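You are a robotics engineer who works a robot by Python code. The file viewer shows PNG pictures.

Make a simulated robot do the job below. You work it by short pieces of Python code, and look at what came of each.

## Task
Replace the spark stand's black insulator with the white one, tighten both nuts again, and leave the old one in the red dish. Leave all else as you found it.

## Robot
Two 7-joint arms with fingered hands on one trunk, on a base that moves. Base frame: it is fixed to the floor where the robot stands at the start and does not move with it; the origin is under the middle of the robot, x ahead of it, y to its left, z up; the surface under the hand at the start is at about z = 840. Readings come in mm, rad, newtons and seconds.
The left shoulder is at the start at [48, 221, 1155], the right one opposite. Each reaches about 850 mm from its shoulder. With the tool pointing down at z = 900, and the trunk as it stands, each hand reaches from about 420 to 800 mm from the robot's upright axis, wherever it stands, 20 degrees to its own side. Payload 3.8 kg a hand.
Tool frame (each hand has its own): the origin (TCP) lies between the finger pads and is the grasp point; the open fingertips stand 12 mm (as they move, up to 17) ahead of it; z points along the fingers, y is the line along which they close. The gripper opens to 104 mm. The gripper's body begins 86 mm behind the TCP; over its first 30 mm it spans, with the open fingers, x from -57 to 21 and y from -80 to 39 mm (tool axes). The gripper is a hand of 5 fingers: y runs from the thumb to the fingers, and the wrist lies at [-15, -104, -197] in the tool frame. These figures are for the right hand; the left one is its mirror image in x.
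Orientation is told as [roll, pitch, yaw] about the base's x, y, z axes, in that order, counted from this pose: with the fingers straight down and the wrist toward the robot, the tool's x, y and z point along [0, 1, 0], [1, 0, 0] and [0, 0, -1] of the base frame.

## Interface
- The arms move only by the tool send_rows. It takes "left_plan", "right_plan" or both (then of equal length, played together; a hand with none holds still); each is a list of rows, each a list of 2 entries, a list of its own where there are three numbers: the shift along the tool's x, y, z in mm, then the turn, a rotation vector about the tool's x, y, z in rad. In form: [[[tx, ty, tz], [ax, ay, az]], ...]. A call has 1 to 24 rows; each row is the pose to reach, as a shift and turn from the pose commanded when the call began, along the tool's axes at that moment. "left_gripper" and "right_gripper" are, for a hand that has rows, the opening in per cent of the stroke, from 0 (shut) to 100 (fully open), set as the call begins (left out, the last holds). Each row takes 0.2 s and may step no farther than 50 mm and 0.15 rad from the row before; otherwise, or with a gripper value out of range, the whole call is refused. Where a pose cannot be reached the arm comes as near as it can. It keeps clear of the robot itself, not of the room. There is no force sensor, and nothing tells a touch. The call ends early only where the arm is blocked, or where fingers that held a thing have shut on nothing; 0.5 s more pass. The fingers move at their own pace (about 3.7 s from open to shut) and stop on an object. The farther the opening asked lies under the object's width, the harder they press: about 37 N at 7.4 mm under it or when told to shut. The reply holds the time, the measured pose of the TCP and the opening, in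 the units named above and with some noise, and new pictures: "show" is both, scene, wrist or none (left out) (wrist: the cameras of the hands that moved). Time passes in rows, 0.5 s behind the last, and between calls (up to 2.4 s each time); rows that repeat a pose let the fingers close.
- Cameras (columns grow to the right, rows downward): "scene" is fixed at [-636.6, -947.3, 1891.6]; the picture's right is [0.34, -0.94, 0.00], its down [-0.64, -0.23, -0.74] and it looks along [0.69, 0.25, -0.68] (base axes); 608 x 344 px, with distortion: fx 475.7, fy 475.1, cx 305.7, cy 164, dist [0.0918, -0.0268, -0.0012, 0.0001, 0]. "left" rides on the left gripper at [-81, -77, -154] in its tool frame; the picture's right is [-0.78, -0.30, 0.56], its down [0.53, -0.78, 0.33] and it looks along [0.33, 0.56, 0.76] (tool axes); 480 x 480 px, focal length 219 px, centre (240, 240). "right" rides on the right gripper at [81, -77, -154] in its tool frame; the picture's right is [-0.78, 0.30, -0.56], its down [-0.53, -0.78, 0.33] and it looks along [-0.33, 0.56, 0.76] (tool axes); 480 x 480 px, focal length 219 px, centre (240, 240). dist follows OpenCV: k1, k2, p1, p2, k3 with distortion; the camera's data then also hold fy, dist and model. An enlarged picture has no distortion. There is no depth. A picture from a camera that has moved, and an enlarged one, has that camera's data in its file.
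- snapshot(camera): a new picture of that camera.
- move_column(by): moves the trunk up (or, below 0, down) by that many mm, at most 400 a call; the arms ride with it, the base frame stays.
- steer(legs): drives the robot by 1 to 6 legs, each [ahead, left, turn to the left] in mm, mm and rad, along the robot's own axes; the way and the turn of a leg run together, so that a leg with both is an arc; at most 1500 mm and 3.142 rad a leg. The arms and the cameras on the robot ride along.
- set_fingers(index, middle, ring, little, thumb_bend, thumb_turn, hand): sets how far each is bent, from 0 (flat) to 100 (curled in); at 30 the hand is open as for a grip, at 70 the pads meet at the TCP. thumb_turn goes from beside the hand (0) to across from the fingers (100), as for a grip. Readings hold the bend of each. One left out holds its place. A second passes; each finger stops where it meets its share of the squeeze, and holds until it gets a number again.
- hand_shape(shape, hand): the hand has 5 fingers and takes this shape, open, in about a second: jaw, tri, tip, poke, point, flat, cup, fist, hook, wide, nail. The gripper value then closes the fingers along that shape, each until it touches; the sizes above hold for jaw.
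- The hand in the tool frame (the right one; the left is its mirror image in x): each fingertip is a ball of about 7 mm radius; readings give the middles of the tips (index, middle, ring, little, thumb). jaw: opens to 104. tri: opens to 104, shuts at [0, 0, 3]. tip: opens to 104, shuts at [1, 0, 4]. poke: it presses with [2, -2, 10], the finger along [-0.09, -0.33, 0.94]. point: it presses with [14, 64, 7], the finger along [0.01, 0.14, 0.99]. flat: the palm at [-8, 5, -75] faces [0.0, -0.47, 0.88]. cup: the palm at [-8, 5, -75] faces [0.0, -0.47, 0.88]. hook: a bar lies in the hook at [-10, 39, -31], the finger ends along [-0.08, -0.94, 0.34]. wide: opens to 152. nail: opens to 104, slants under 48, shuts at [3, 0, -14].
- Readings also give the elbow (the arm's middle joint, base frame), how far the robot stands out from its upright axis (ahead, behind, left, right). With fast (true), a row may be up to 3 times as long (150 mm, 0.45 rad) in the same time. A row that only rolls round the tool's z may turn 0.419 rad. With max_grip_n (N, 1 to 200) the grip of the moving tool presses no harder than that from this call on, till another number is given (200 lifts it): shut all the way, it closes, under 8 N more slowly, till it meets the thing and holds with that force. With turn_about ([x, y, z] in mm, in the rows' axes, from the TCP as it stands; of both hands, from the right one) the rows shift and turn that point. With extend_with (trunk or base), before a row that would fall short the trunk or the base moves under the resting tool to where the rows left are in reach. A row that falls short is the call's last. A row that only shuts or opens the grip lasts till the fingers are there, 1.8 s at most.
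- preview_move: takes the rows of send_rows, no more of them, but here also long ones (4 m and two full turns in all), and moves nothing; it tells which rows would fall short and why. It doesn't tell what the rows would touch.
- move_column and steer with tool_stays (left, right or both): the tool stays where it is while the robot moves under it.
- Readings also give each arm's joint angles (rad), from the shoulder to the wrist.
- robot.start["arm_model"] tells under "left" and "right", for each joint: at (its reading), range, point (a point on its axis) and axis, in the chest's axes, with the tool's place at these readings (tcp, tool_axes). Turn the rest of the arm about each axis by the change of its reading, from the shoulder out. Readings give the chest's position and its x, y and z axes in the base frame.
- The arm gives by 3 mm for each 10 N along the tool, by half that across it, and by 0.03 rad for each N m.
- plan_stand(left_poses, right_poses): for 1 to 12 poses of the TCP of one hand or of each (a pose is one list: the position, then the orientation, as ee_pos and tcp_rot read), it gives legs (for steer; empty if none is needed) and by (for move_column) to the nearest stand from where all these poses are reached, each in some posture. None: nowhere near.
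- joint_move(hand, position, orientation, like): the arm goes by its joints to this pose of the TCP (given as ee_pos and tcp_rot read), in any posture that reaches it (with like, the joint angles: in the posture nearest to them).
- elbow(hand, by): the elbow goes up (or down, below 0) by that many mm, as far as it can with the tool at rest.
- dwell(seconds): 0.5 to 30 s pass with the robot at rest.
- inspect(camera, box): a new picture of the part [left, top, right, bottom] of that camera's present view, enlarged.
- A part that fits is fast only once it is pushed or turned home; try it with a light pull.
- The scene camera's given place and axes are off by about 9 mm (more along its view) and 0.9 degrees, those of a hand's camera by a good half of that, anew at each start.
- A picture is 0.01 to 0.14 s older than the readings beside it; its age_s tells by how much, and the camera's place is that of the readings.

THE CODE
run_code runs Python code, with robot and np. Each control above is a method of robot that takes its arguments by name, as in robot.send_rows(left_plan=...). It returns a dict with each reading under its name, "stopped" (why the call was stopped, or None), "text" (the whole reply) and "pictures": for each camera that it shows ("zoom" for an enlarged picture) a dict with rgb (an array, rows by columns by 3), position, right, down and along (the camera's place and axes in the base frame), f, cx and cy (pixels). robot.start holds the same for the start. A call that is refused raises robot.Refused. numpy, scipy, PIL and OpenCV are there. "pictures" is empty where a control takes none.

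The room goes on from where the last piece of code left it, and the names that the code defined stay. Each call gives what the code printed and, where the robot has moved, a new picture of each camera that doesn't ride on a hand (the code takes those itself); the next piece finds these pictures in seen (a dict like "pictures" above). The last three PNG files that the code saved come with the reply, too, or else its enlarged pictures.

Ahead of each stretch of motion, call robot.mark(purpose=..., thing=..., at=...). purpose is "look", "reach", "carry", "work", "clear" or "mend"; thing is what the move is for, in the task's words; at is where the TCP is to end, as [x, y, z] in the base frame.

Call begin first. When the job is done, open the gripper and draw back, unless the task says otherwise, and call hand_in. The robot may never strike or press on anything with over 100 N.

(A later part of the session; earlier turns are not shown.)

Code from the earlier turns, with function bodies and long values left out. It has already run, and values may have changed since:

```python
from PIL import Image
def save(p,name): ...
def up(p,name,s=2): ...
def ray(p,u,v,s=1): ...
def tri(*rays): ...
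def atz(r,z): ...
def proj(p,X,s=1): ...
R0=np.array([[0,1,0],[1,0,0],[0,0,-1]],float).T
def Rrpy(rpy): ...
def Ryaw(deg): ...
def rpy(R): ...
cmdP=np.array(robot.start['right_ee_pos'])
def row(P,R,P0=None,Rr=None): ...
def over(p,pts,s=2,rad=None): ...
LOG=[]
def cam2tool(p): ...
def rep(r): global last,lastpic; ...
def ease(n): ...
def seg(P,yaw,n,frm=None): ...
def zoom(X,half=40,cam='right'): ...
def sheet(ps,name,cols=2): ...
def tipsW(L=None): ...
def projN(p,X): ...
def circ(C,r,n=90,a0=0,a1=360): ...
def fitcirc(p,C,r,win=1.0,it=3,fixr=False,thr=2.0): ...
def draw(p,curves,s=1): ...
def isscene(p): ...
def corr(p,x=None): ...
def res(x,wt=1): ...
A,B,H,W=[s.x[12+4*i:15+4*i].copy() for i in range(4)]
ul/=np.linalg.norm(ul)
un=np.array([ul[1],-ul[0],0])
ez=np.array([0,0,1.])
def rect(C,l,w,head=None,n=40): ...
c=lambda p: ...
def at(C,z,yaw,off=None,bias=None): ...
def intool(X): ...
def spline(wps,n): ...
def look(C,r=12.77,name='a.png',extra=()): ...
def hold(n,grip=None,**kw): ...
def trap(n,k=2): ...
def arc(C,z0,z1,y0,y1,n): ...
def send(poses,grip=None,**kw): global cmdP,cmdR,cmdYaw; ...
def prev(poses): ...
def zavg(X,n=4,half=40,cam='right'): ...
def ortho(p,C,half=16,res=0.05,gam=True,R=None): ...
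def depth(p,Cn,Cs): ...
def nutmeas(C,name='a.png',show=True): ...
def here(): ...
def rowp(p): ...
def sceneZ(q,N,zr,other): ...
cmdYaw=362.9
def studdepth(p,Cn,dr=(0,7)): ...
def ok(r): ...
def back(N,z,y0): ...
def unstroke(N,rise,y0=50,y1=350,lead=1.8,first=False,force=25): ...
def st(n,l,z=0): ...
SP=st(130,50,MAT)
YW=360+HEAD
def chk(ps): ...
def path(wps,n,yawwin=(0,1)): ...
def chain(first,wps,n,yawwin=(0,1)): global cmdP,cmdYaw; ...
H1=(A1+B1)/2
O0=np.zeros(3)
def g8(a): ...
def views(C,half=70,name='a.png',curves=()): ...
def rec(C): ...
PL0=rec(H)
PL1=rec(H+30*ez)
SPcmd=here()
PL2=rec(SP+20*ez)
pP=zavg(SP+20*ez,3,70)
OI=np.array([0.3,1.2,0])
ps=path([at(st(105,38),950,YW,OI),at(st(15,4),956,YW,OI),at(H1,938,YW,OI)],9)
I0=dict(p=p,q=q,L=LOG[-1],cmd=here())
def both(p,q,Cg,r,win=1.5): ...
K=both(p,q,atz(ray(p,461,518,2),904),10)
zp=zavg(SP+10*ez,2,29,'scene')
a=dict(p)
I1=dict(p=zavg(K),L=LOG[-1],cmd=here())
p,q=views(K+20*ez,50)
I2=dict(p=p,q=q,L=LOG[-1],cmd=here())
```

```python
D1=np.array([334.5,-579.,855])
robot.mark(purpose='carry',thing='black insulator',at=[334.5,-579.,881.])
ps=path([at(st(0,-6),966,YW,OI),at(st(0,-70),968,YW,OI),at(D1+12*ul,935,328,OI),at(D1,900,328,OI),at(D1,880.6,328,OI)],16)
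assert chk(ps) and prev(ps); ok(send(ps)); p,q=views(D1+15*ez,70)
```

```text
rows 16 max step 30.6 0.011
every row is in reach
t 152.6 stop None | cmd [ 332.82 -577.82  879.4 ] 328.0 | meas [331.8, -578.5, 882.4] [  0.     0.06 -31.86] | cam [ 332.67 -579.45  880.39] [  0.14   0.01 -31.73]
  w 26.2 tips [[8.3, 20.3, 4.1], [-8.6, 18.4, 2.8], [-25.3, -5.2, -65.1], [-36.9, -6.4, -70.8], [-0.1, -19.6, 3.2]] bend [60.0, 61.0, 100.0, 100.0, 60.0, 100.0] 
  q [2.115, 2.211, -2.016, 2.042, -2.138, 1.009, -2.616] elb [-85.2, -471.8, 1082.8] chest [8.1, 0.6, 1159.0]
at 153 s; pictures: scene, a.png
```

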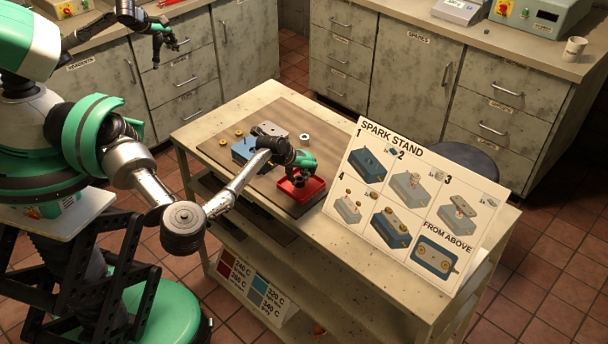

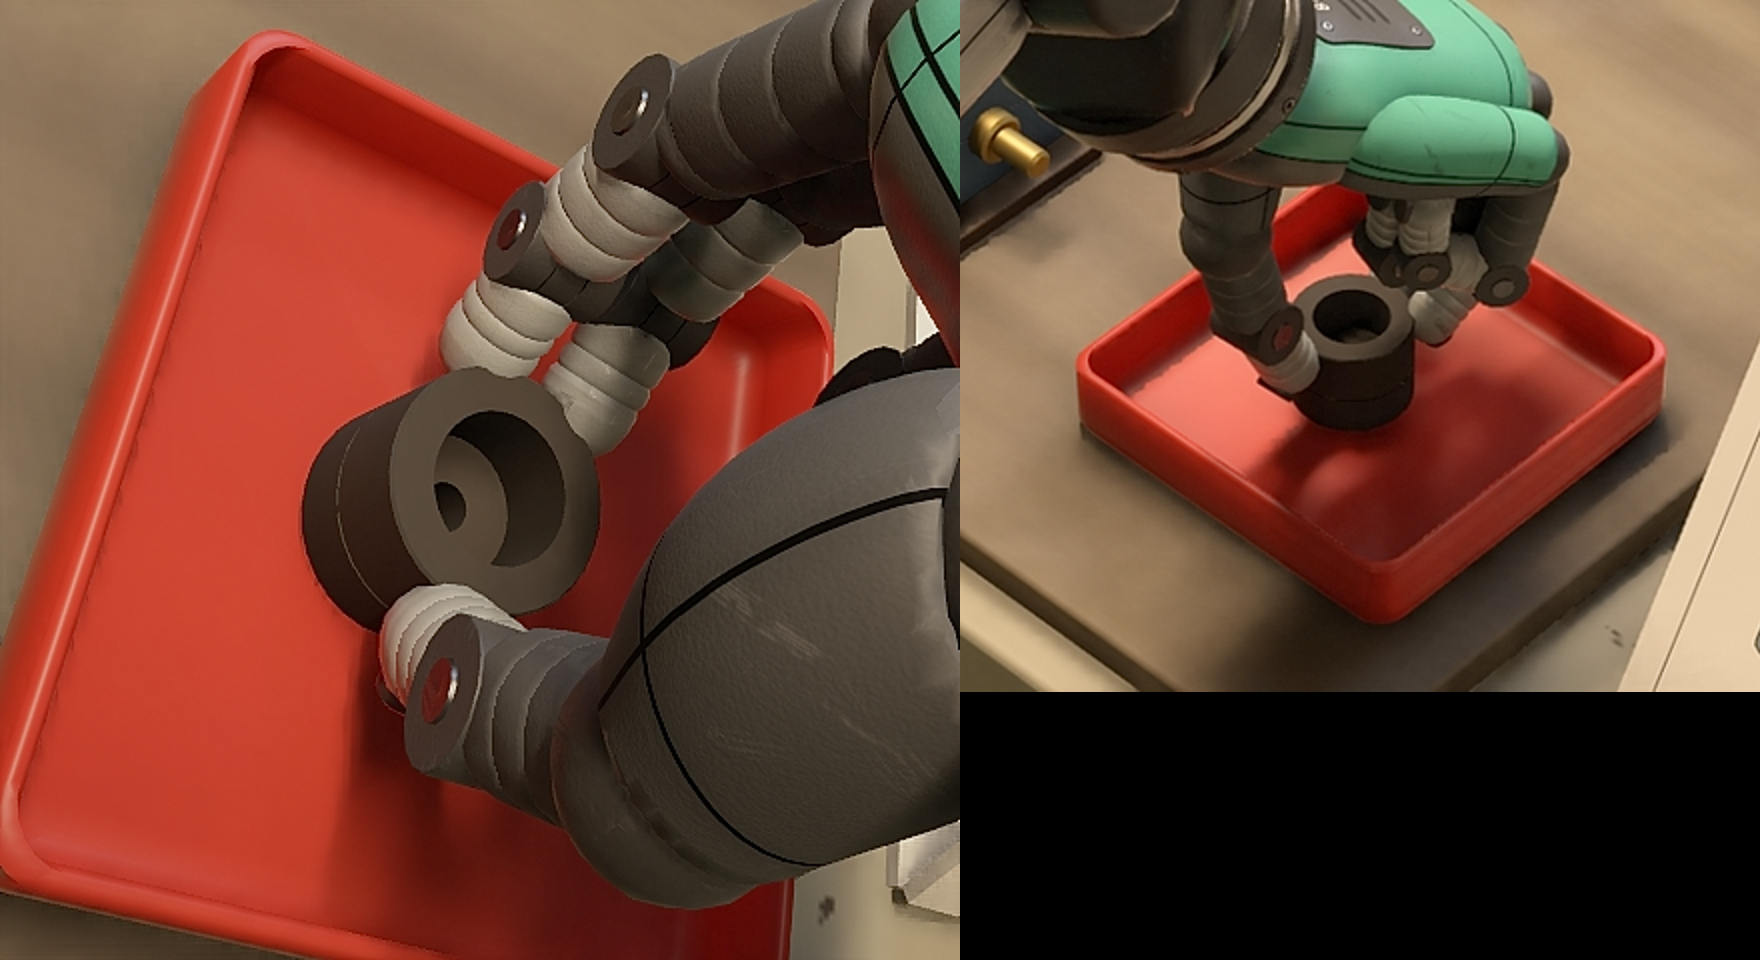

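```python
robot.mark(purpose='clear',thing='black insulator',at=[334.5,-579.,905.])
ok(send([here()]+seg(cmdP+24*ez,cmdYaw,2),grip=44))
W1=W+np.array([0.8,1.2,0])
robot.mark(purpose='reach',thing='white insulator',at=[float(W1[0]),float(W1[1]),878.])
ps=path([at(D1+[30,10,0],925,YW,OI),at(W1-[12,4,0],920,YW,OI),at(W1,898,YW,OI),at(W1,878.2,YW,OI)],13)
assert chk(ps) and prev(ps); ok(send(ps)); p,q=views(W,50)
Wn=both(p,q,W,10,2.0); print(intool(Wn))
```

```text
t 154.6 stop None | cmd [ 332.82 -577.82  903.4 ] 328.0 | meas [332.7, -579.0, 902.0] [  0.11   0.17 -31.8 ] | cam [ 332.07 -577.2   903.42] [  0.15   0.2  -31.81]
  w 46.5 tips [[8.6, 30.0, 3.6], [-8.1, 29.5, 3.1], [-24.8, -7.5, -55.3], [-35.8, -8.3, -61.3], [0.4, -30.2, 2.8]] bend [52.0, 53.0, 95.0, 96.0, 52.0, 100.0] 
  q [2.126, 2.213, -1.957, 2.063, -2.105, 1.075, -2.634] elb [-85.2, -471.8, 1082.8] chest [8.6, 0.3, 1158.8]
rows 13 max step 38.6 0.013
every row is in reach
t 157.8 stop None | cmd [ 530.58 -523.62  877.  ] 337.0 | meas [529.6, -526.2, 877.3] [  0.11   0.29 -22.92] | cam [ 529.41 -525.6   878.27] [  0.2    0.27 -23.03]
  w 46.5 tips [[8.6, 30.0, 3.6], [-8.1, 29.5, 3.1], [-24.8, -7.5, -55.3], [-35.8, -8.3, -61.3], [0.4, -30.2, 2.8]] bend [52.0, 53.0, 95.0, 96.0, 52.0, 100.0] 
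  q [1.976, 1.459, -2.086, 1.592, -1.974, 0.796, -2.398] elb [108.6, -507.6, 1154.8] chest [8.6, -0.8, 1158.3]
[ 531.21 -525.18  877.57] [0.9, 0.9] r 9.96 9.83 n 118 107
[1.09 1.49 0.69]
at 158 s; pictures: scene, a.png
```

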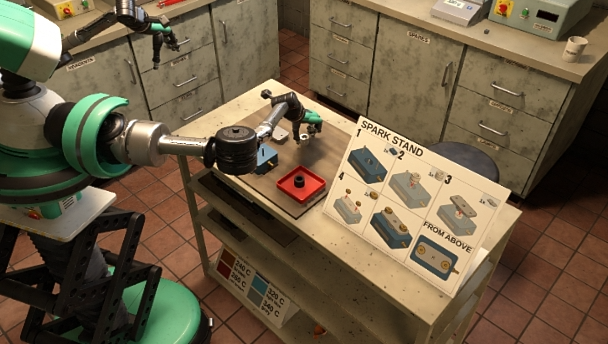

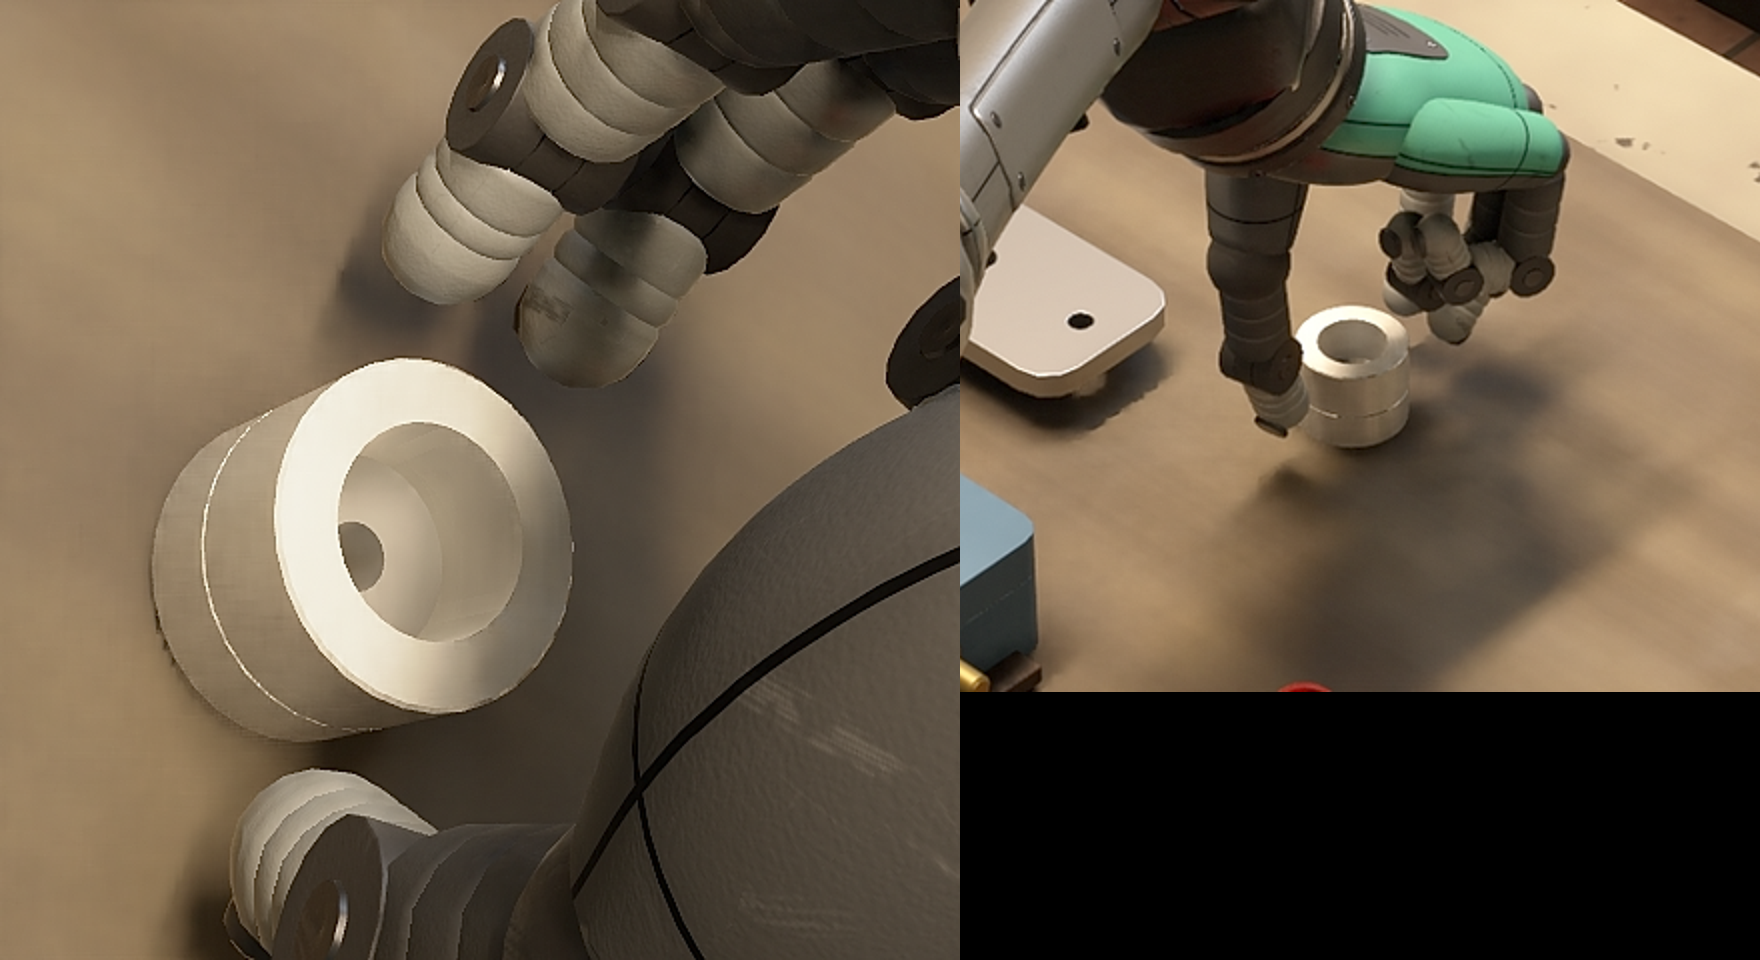

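```python
ok(hold(1,grip=22,max_grip_n=22))
robot.mark(purpose='carry',thing='white insulator',at=[float(H1[0]),float(H1[1]),904.])
ps=path([at(W1,905,YW,OI),at(st(130,-40),950,YW,OI),at(st(25,-3),960,YW,OI),(I2['cmd'][0],YW)],14)
assert chk(ps) and prev(ps); ok(send(ps)); p,q=views(K+20*ez,50)
def toolpic(p,L):
    """the picture's camera in a frame fixed to the tool (z up, origin at the TCP; x = tool y, y = tool x)"""
    M=R0@L['Rc'].T; t=dict(p); t.update(position=M@(p['position']-L['Pc']),right=M@p['right'],down=M@p['down'],along=M@p['along']); return t
def insul(p,L,zrec):
    t=toolpic(p,L); a,r,n=fitcirc(t,[1.2,0.3,0],10,2.0,fixr=True); b,r2,n2=fitcirc(t,a-14*ez,10,1.0,fixr=True); d,r3,n3=fitcirc(t,[1.2,0.3,zrec],16.4,1.5,fixr=True)
    s_,r4,n4=fitcirc(t,[1.2,42.3,zrec+34.1],2.0,1.2,fixr=True)
    print('top',a,n,'floor',b,n2,'recess',d,n3,'stud',s_,n4); return t,[circ(a,10,40),circ(b,10,40),circ(d,16.4,40),circ(s_,2,12),circ(a-26*ez,16,40)]
t1_,c1_=insul(I2['p'],I2['L'],-48.2); t2_,c2_=insul(p,LOG[-1],-48.2)
t1_['rgb']=g8(t1_['rgb']); t2_['rgb']=g8(t2_['rgb']); sheet([draw(t1_,c1_,2),draw(t2_,c2_,2)],'b.png')
```

```text
t 158.9 stop None | cmd [ 530.58 -523.62  877.  ] 337.0 | meas [529.6, -526.4, 877.4] [  0.23   0.23 -22.92] | cam [ 529.44 -525.7   878.27] [  0.21   0.24 -23.06]
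  w 27.0 tips [[8.9, 20.2, 4.5], [-9.2, 18.8, 3.8], [-25.1, -6.5, -59.8], [-35.7, -8.0, -65.8], [0.0, -18.1, 2.0]] bend [59.0, 61.0, 98.0, 99.0, 61.0, 100.0] 
  q [1.976, 1.459, -2.086, 1.592, -1.974, 0.796, -2.398] elb [108.6, -507.6, 1154.8] chest [8.6, -0.8, 1158.3]
rows 14 max step 29.3 0.0
every row is in reach
t 162.2 stop None | cmd [ 396.69 -401.98  939.  ] 337.0 | meas [395.8, -403.7, 939.6] [  0.     0.   -23.03] | cam [ 395.54 -403.75  940.5 ] [  0.24  -0.02 -22.94]
  w 26.0 tips [[8.8, 20.3, 3.6], [-9.2, 18.8, 3.8], [-26.4, -3.0, -65.5], [-36.8, -6.6, -70.8], [-0.5, -20.4, 3.2]] bend [60.0, 61.0, 100.0, 100.0, 60.0, 100.0] 
  q [2.149, 1.897, -2.025, 2.365, -2.204, 1.253, -2.18] elb [-11.9, -507.7, 1114.2] chest [7.2, 0.8, 1162.1]
top [2.76 0.94 0.  ] 95 floor [  2.22   1.17 -14.  ] 72 recess [  1.41   0.78 -48.2 ] 78 stud [  1.05  42.74 -14.1 ] 120
top [1.23 2.95 0.  ] 116 floor [  1.32   3.02 -14.  ] 63 recess [  1.54   1.27 -48.2 ] 79 stud [  1.13  43.17 -14.1 ] 120
at 162 s; pictures: scene, a.png, b.png
```

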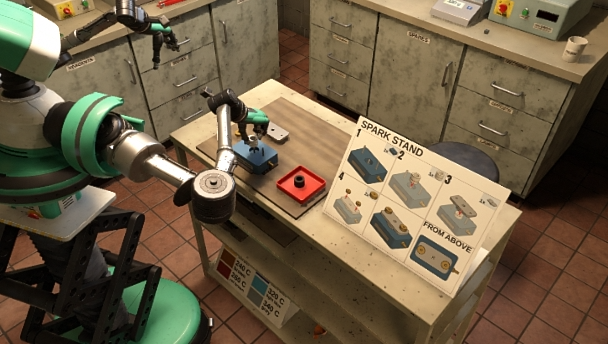

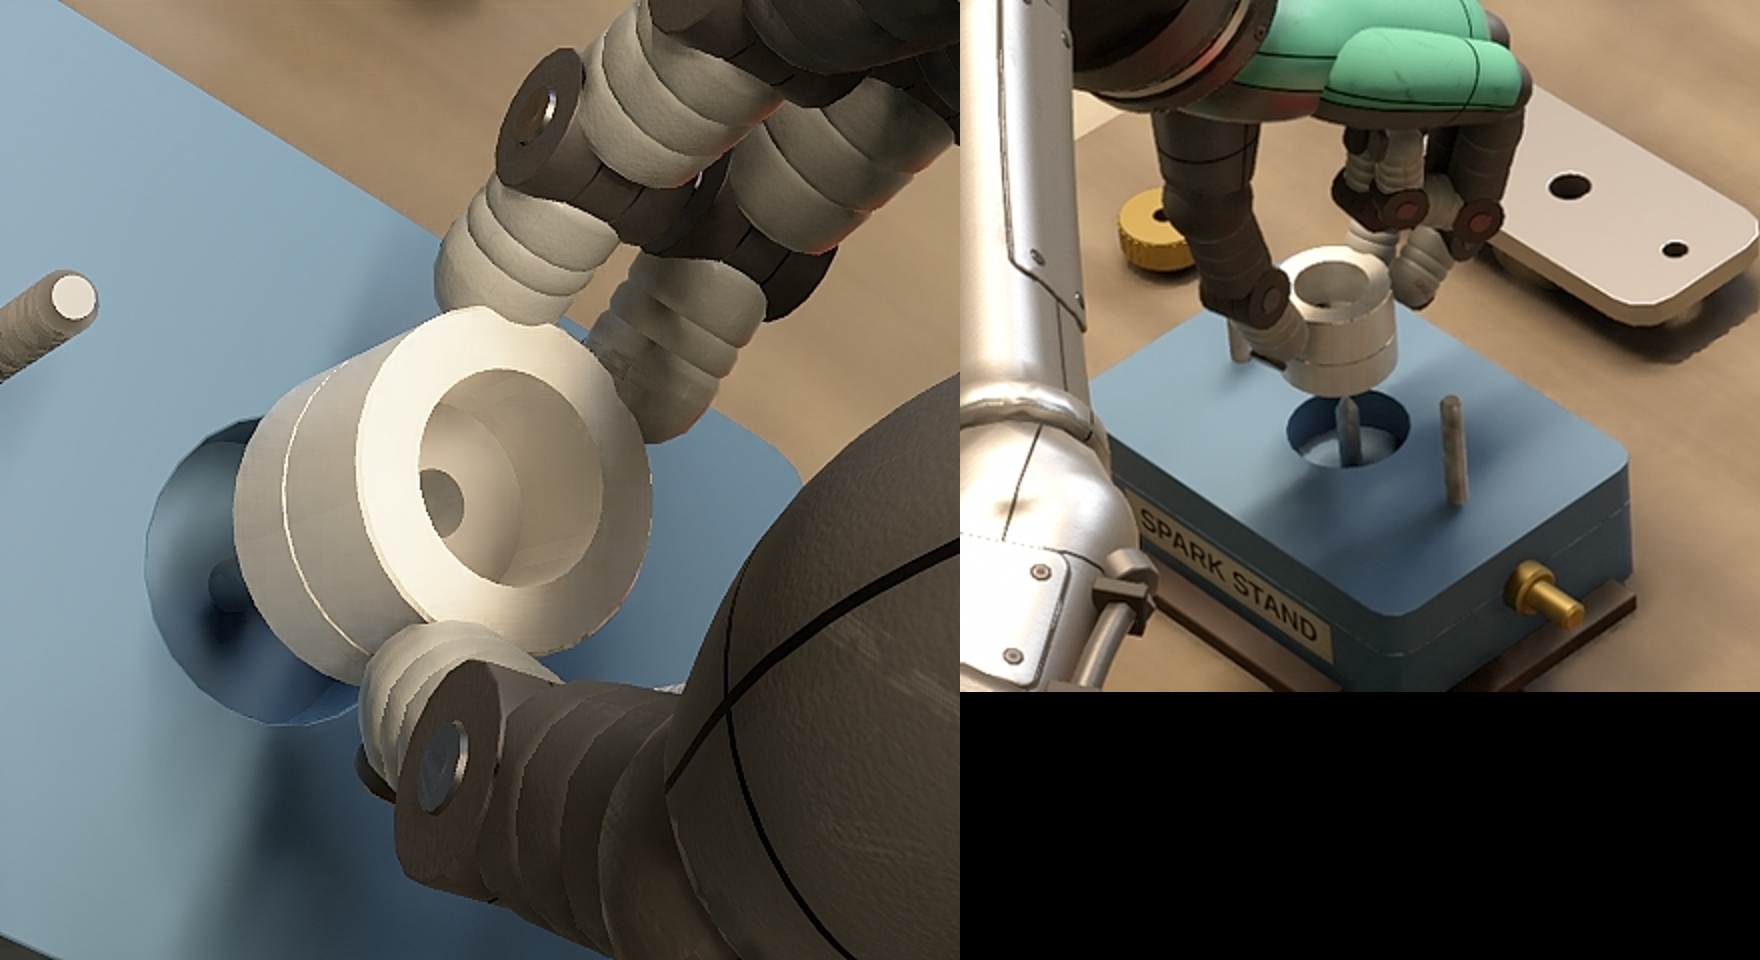

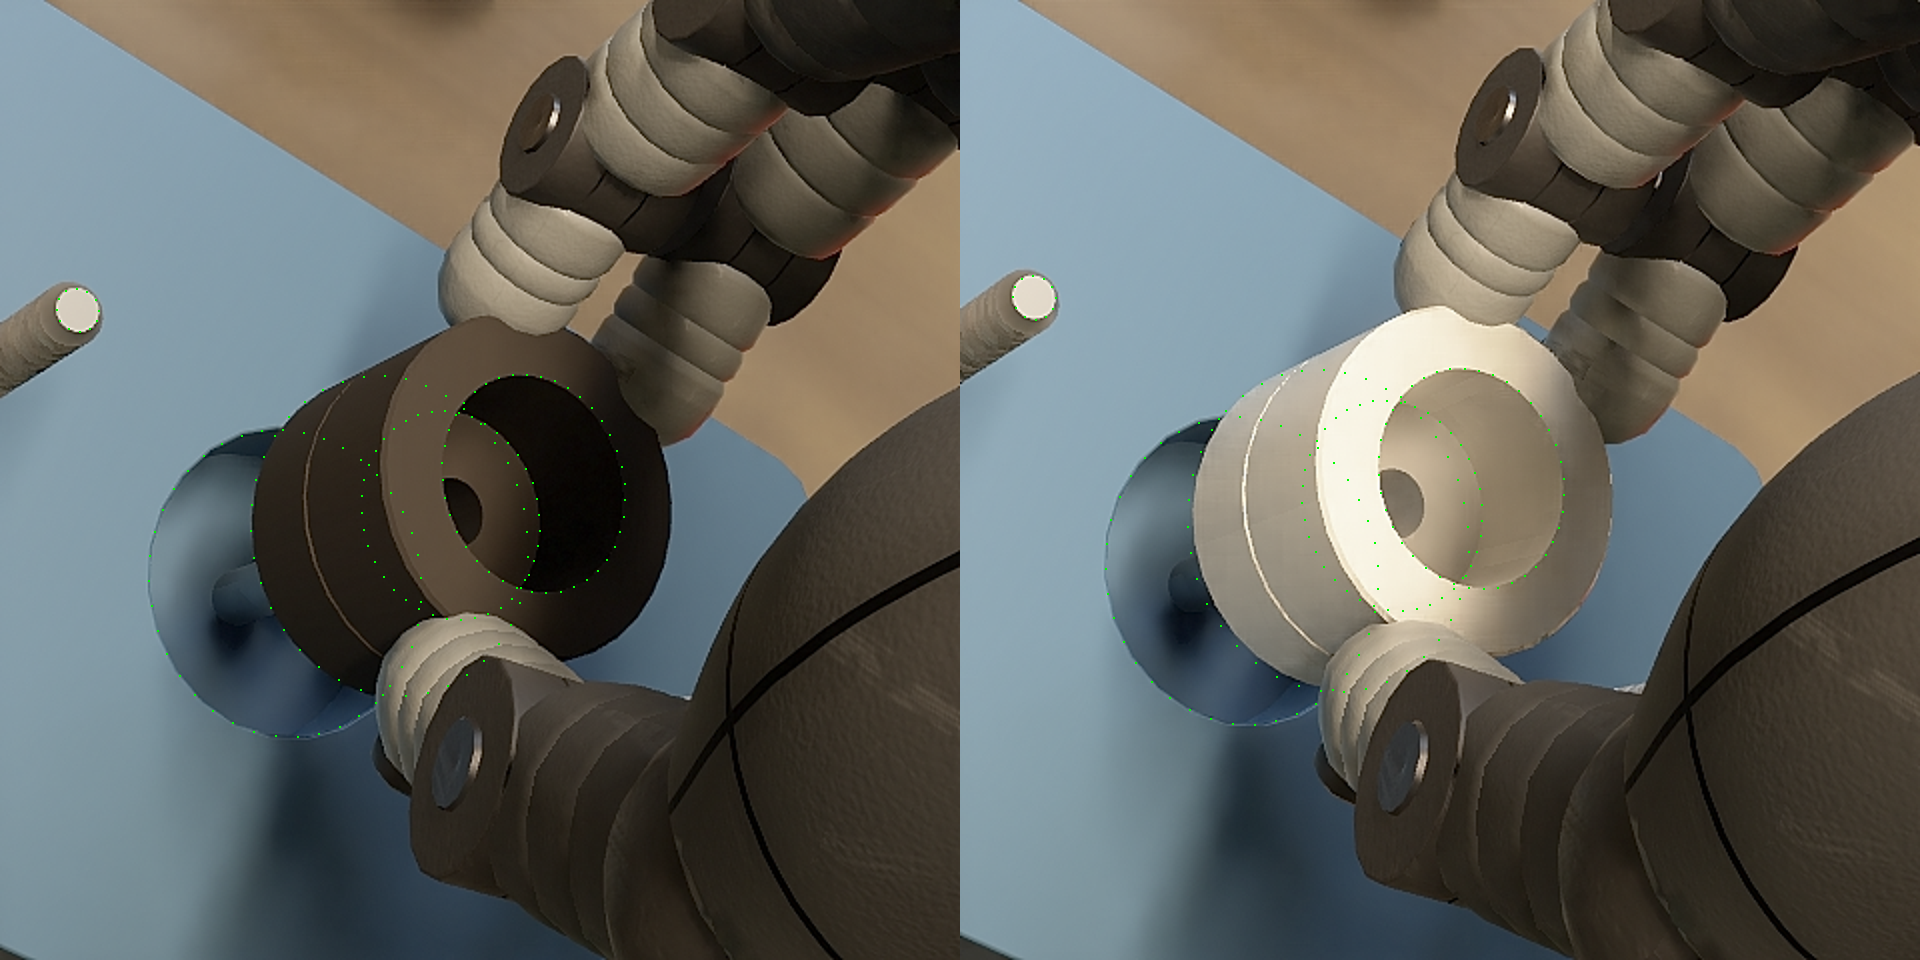

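```python
Tw=both(p,q,atz(ray(p,510,476,2),940.3),10,2.0)
Rc_=both(p,q,np.r_[K[:2],892.2],16.4,1.5)
d=Tw-Rc_; print(d, d@un, d@ul)
```

```text
[ 398.29 -402.23  939.77] [0.33, 0.33] r 9.95 9.88 n 117 93
[ 398.05 -403.88  891.16] [0.35, 0.35] r 16.5 16.46 n 71 101
[ 0.23  1.64 48.61] -0.42813729844341597 1.6047641127241001
at 162 s; pictures: none, as the robot has not moved
```

```python
P0=cmdP+0.35*un-1.6*ul
ps=[(P0-ez*d,YW) for d in (2,6,10,14,17.5,20.5,23,26,29.5,33,35.5,37.3)]
ok(send(ps)); p,q=views(K,45)
Tw=both(p,q,K,10,2.0); print(intool(Tw))
```

```text
t 165.1 stop None | cmd [ 396.39 -403.59  901.7 ] 337.0 | meas [395.1, -403.9, 903.4] [  0.11   0.   -23.03] | cam [ 395.74 -404.58  904.2 ] [  0.24   0.04 -22.97]
  w 25.3 tips [[8.4, 19.9, 3.7], [-9.2, 18.8, 3.8], [-24.6, -3.6, -66.3], [-36.8, -6.6, -70.8], [-0.5, -20.4, 3.2]] bend [60.0, 62.0, 100.0, 100.0, 61.0, 100.0] 
  q [2.075, 1.888, -2.089, 2.347, -2.302, 1.152, -2.122] elb [-10.5, -504.7, 1118.5] chest [7.4, 0.8, 1162.1]
[ 398.48 -403.74  903.33] [0.33, 0.33] r 9.98 9.91 n 117 91
[1.84 2.2  0.88]
at 165 s; pictures: scene, a.png
```

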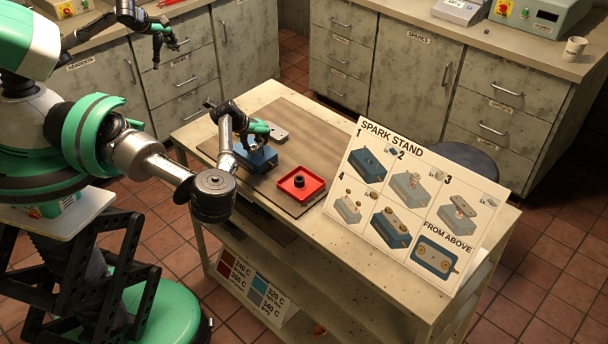

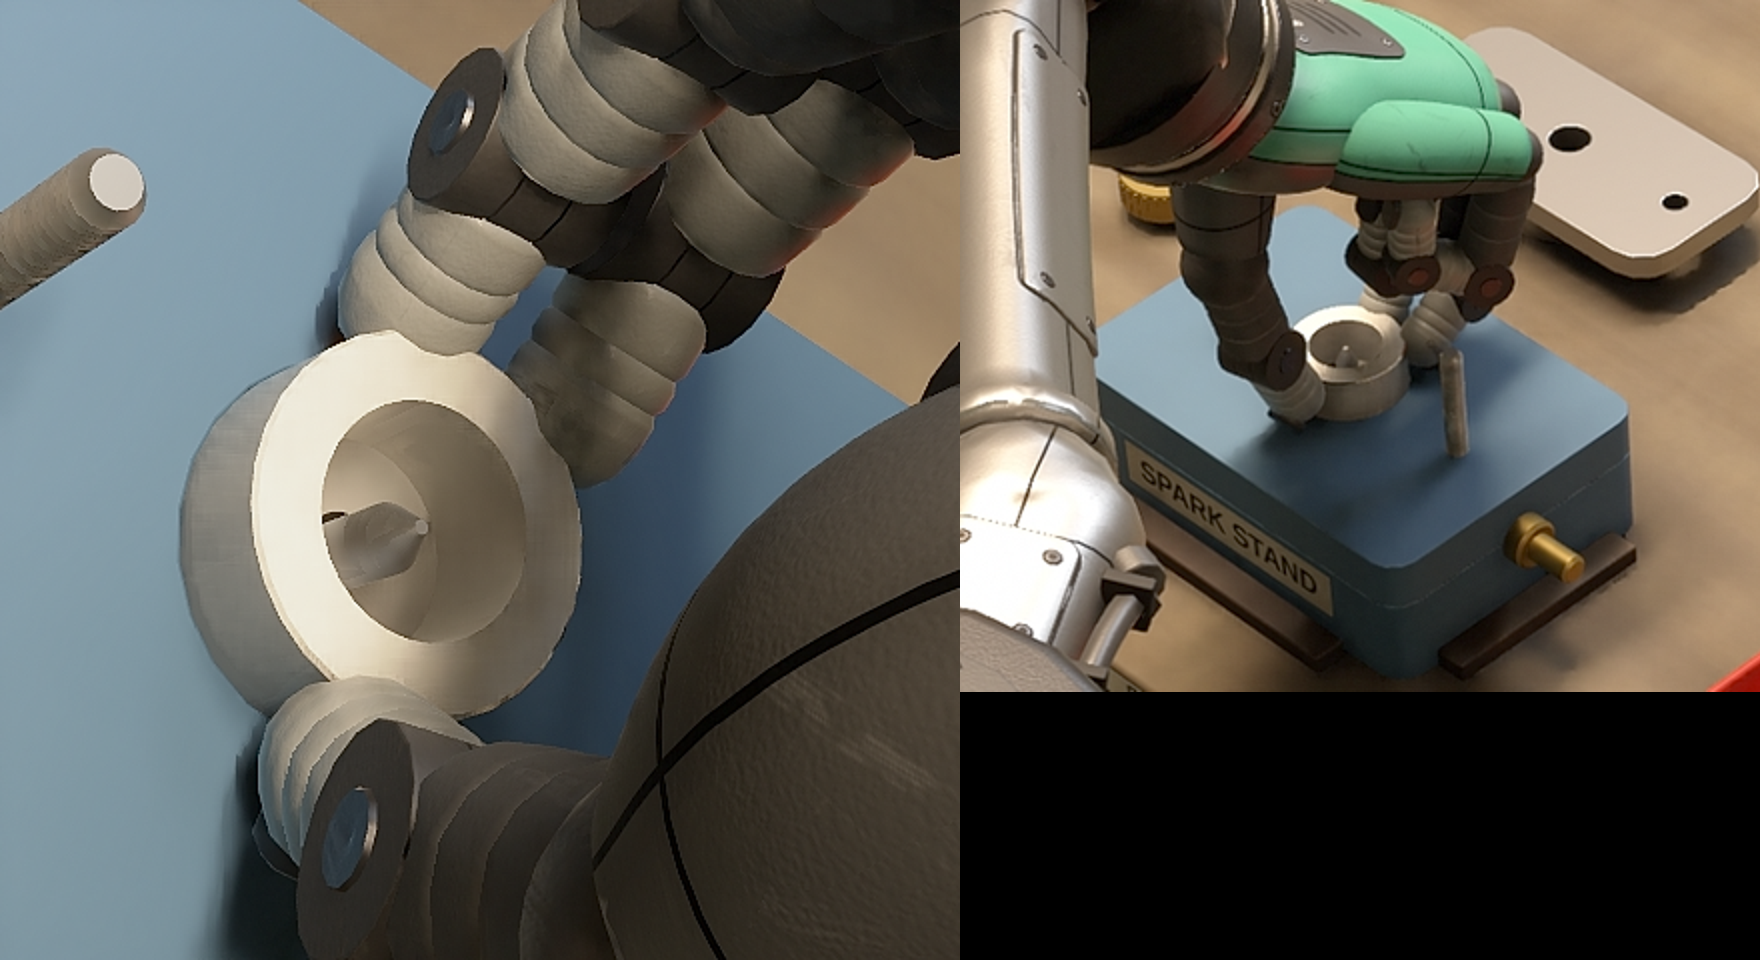

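```python
robot.mark(purpose='clear',thing='white insulator',at=[float(H1[0]),float(H1[1]),938.])
ok(send([here()]+seg(cmdP+35*ez,cmdYaw,3),grip=44))
p,q=views(H-8*ez,50)
for nm,pp,qq in (('black',I0['p'],I0['q']),('white',p,q)):
    a,r,n=fitcirc(pp,K,10,2.5,it=4,fixr=True); b,r,n2=fitcirc(pp,a+42*ul+22*ez,2,1.2,fixr=True); s_,r,n3=fitcirc(qq,K,10,1.5,fixr=True)
    print(nm,'cup rel. stud',round((a-b)@un,2),round((a-b)@ul,2),n,n2,'scene',s_,n3)
```

```text
t 167.4 stop None | cmd [ 396.39 -403.59  936.7 ] 337.0 | meas [395.4, -405.2, 939.1] [  0.     0.   -23.03] | cam [ 395.6  -406.14  938.84] [  0.1   -0.06 -23.1 ]
  w 46.4 tips [[8.5, 30.3, 3.5], [-9.0, 30.6, 4.5], [-25.5, -7.4, -55.5], [-35.8, -7.6, -62.0], [-0.8, -30.8, 2.9]] bend [52.0, 53.0, 95.0, 96.0, 52.0, 100.0] 
  q [2.124, 1.899, -2.0, 2.365, -2.201, 1.246, -2.182] elb [-9.5, -504.0, 1114.9] chest [8.5, 0.6, 1160.1]
black cup rel. stud 0.43 -42.03 118 120 scene [ 397.48 -404.36  904.26] 114
white cup rel. stud 0.73 -41.94 119 120 scene [ 398.04 -404.34  904.26] 100
at 167 s; pictures: scene, a.png
```

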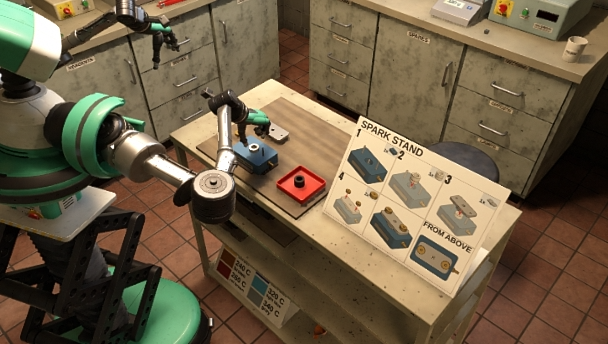

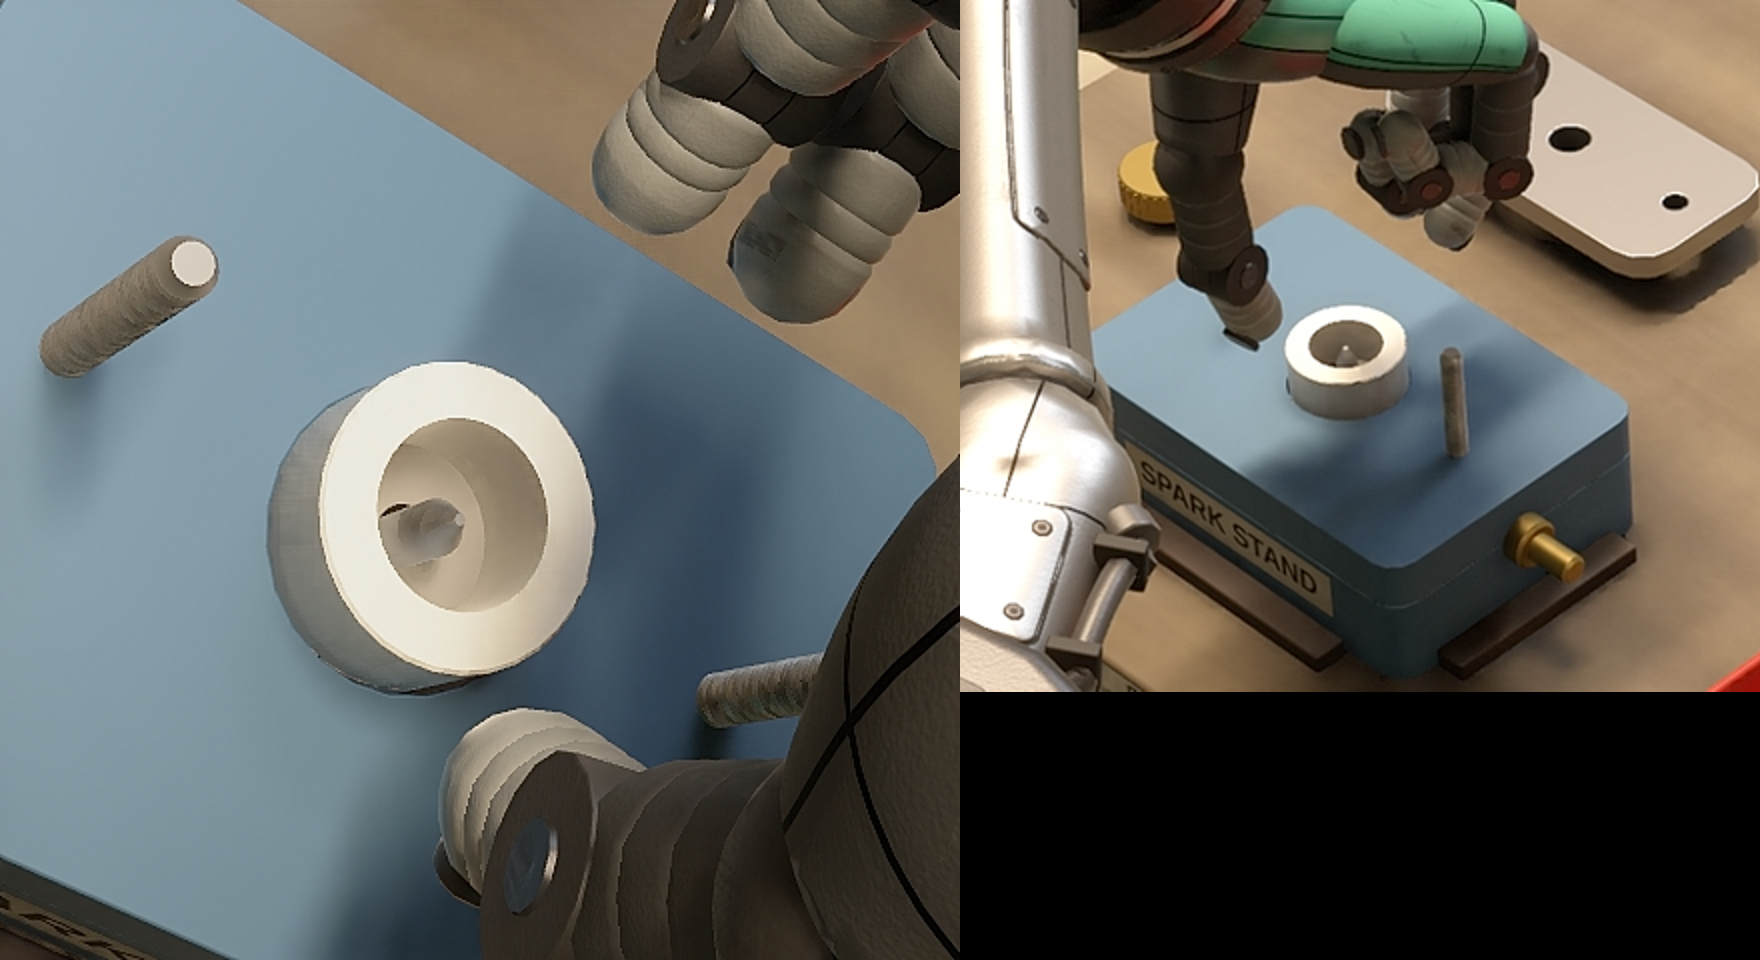

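```python
I3=dict(p=p,q=q,L=LOG[-1],cmd=here())
robot.mark(purpose='reach',thing='top plate',at=[float(SP[0]),float(SP[1]),872.])
G=SPcmd[0]+0.7*ez
ps=path([at(st(25,4),952,YW,O0),at(st(115,42),930,YW,O0),(G+22*ez,YW),(G,YW)],11)
assert chk(ps) and prev(ps); ok(send(ps,grip=63))
def platefit(R_,z=0.7):
    t=toolpic(R_['wide'],R_['L']); a,r,n=fitcirc(t,[0,0,z],6.1,2.5,it=4); b,r2,n2=fitcirc(t,a+[0,42,0],3.7,1.5,it=3)
    print('centre',a,round(r,2),n,'left hole',b,round(r2,2),n2,'dist',round(np.linalg.norm(a-b),2),'angle',round(np.degrees(np.arctan2(a[0]-b[0],b[1]-a[1])),2)); return a,b
PL3=rec(SP+20*ez)
for R_ in (PL0,PL1,PL2,PL3): platefit(R_)
p,q=views(SP+20*ez)
```

```text
rows 11 max step 32.9 0.0
every row is in reach
t 170.0 stop None | cmd [ 536.42 -407.48  871.  ] 337.0 | meas [535.0, -408.0, 872.6] [  0.     0.11 -23.03] | cam [ 535.13 -409.23  872.18] [  0.11   0.04 -23.01]
  w 64.2 tips [[8.9, 39.8, 3.6], [-9.5, 40.3, 2.7], [-25.5, -7.4, -55.5], [-35.8, -7.6, -62.0], [1.2, -41.1, 3.0]] bend [45.0, 45.0, 95.0, 96.0, 47.0, 99.0] 
  q [2.005, 1.339, -2.15, 1.833, -2.194, 0.927, -1.974] elb [140.0, -500.3, 1165.8] chest [9.3, 0.2, 1158.1]
centre [-0.4 -0.2  0.7] 6.13 117 left hole [-0.49 41.94  0.7 ] 3.9 98 dist 42.14 angle 0.13
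centre [-1.31  0.78  0.7 ] 6.09 115 left hole [-1.01 42.42  0.7 ] 3.82 120 dist 41.64 angle -0.41
centre [-1.15  0.51  0.7 ] 6.08 118 left hole [-1.54 42.4   0.7 ] 3.79 120 dist 41.89 angle 0.53
centre [-1.06  1.29  0.7 ] 6.08 118 left hole [-1.47 43.15  0.7 ] 3.79 120 dist 41.87 angle 0.57
at 170 s; pictures: scene, a.png
```

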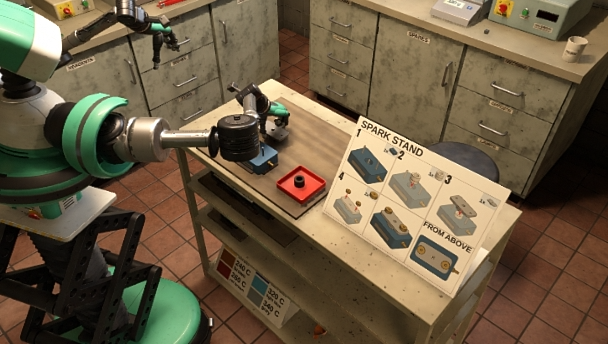

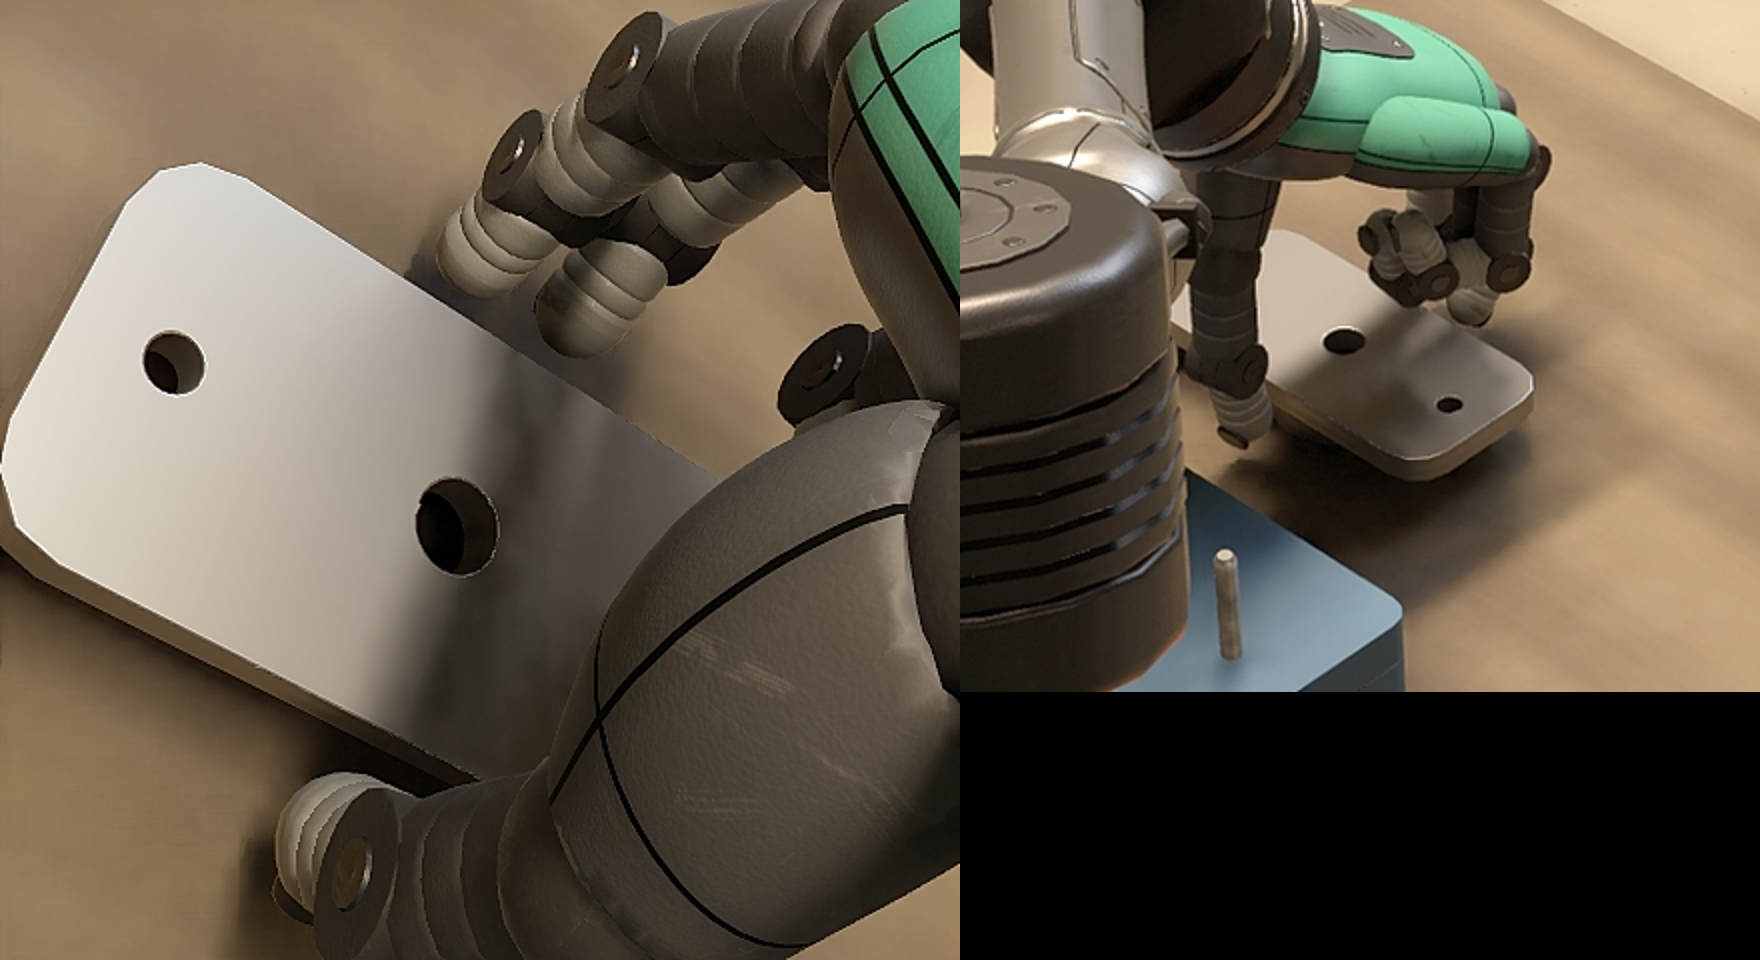

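```python
ok(hold(1,grip=41,max_grip_n=25))
robot.mark(purpose='carry',thing='top plate',at=[float(H1[0]),float(H1[1]),912.])
T=PL0['cmd'][0]+0.9*un-1.1*ul+27*ez
ps=path([(cmdP+25*ez,YW),at(st(105,38),948,YW,O0),at(st(18,2),958,YW,O0),(T,YW)],14)
assert chk(ps) and prev(ps); ok(send(ps))
PL4=rec(H+27*ez); a4,b4=platefit(PL4); p,q=views(H+20*ez)
# stud tops in the scene camera (picture with the plate off)
qs=I0['q']; SAt=np.r_[K[:2],926.3]+42*ul-0.2*un; SBt=np.r_[K[:2],926.3]-42*ul-0.2*un
print('stud B by scene',fitcirc(I3['q'],SBt,2,0.8,fixr=True),SBt)
Cc=both(p,q,H+27*ez,6.1,2.5)
Cb,r,n=fitcirc(q,Cc-42*ul,3.8,1.5,fixr=True); Cc2,r,n2=fitcirc(q,Cc,6.1,1.5,fixr=True); print('right hole rel centre',(Cb-Cc2)@un,(Cb-Cc2)@ul,n,n2,'centre rel K',(Cc2-K)@un,(Cc2-K)@ul)
```

```text
t 171.3 stop None | cmd [ 536.42 -407.48  871.  ] 337.0 | meas [534.8, -408.0, 872.8] [  0.     0.11 -23.03] | cam [ 534.95 -409.17  872.35] [  0.14   0.04 -23.02]
  w 43.9 tips [[9.1, 30.1, 3.9], [-8.7, 30.0, 4.5], [-24.6, -6.7, -60.7], [-36.1, -7.5, -65.9], [0.6, -32.8, 2.8]] bend [52.0, 52.0, 98.0, 99.0, 55.0, 100.0] 
  q [2.005, 1.339, -2.15, 1.833, -2.192, 0.927, -1.974] elb [140.0, -500.3, 1165.8] chest [9.0, 0.3, 1158.1]
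rows 14 max step 26.5 0.0
every row is in reach
t 174.6 stop None | cmd [ 398.31 -403.54  937.8 ] 337.0 | meas [398.0, -405.1, 940.5] [  0.     0.   -23.03] | cam [ 397.49 -405.4   940.05] [  0.21   0.04 -23.03]
  w 46.0 tips [[9.1, 30.1, 3.9], [-8.7, 30.0, 4.5], [-25.1, -4.0, -65.1], [-37.5, -4.6, -70.4], [0.6, -32.8, 2.8]] bend [52.0, 52.0, 100.0, 100.0, 54.0, 100.0] 
  q [2.138, 1.892, -2.011, 2.358, -2.199, 1.25, -2.182] elb [-7.9, -510.5, 1114.7] chest [7.7, 0.2, 1159.7]
centre [-1.96  1.78  0.7 ] 6.08 105 left hole [-1.87 43.33  0.7 ] 3.81 120 dist 41.54 angle -0.11
stud B by scene (array([ 381.12, -443.1 ,  926.3 ]), 2, 79) [ 381.01 -443.03  926.3 ]
[ 397.27 -404.87  938.41] [0.42, 0.42] r 6.17 6.1 n 104 111
right hole rel centre -0.4811614995351063 -42.83963989641792 82 111 centre rel K 0.412755539178312 -0.3258834574592899
at 175 s; pictures: scene, a.png
```

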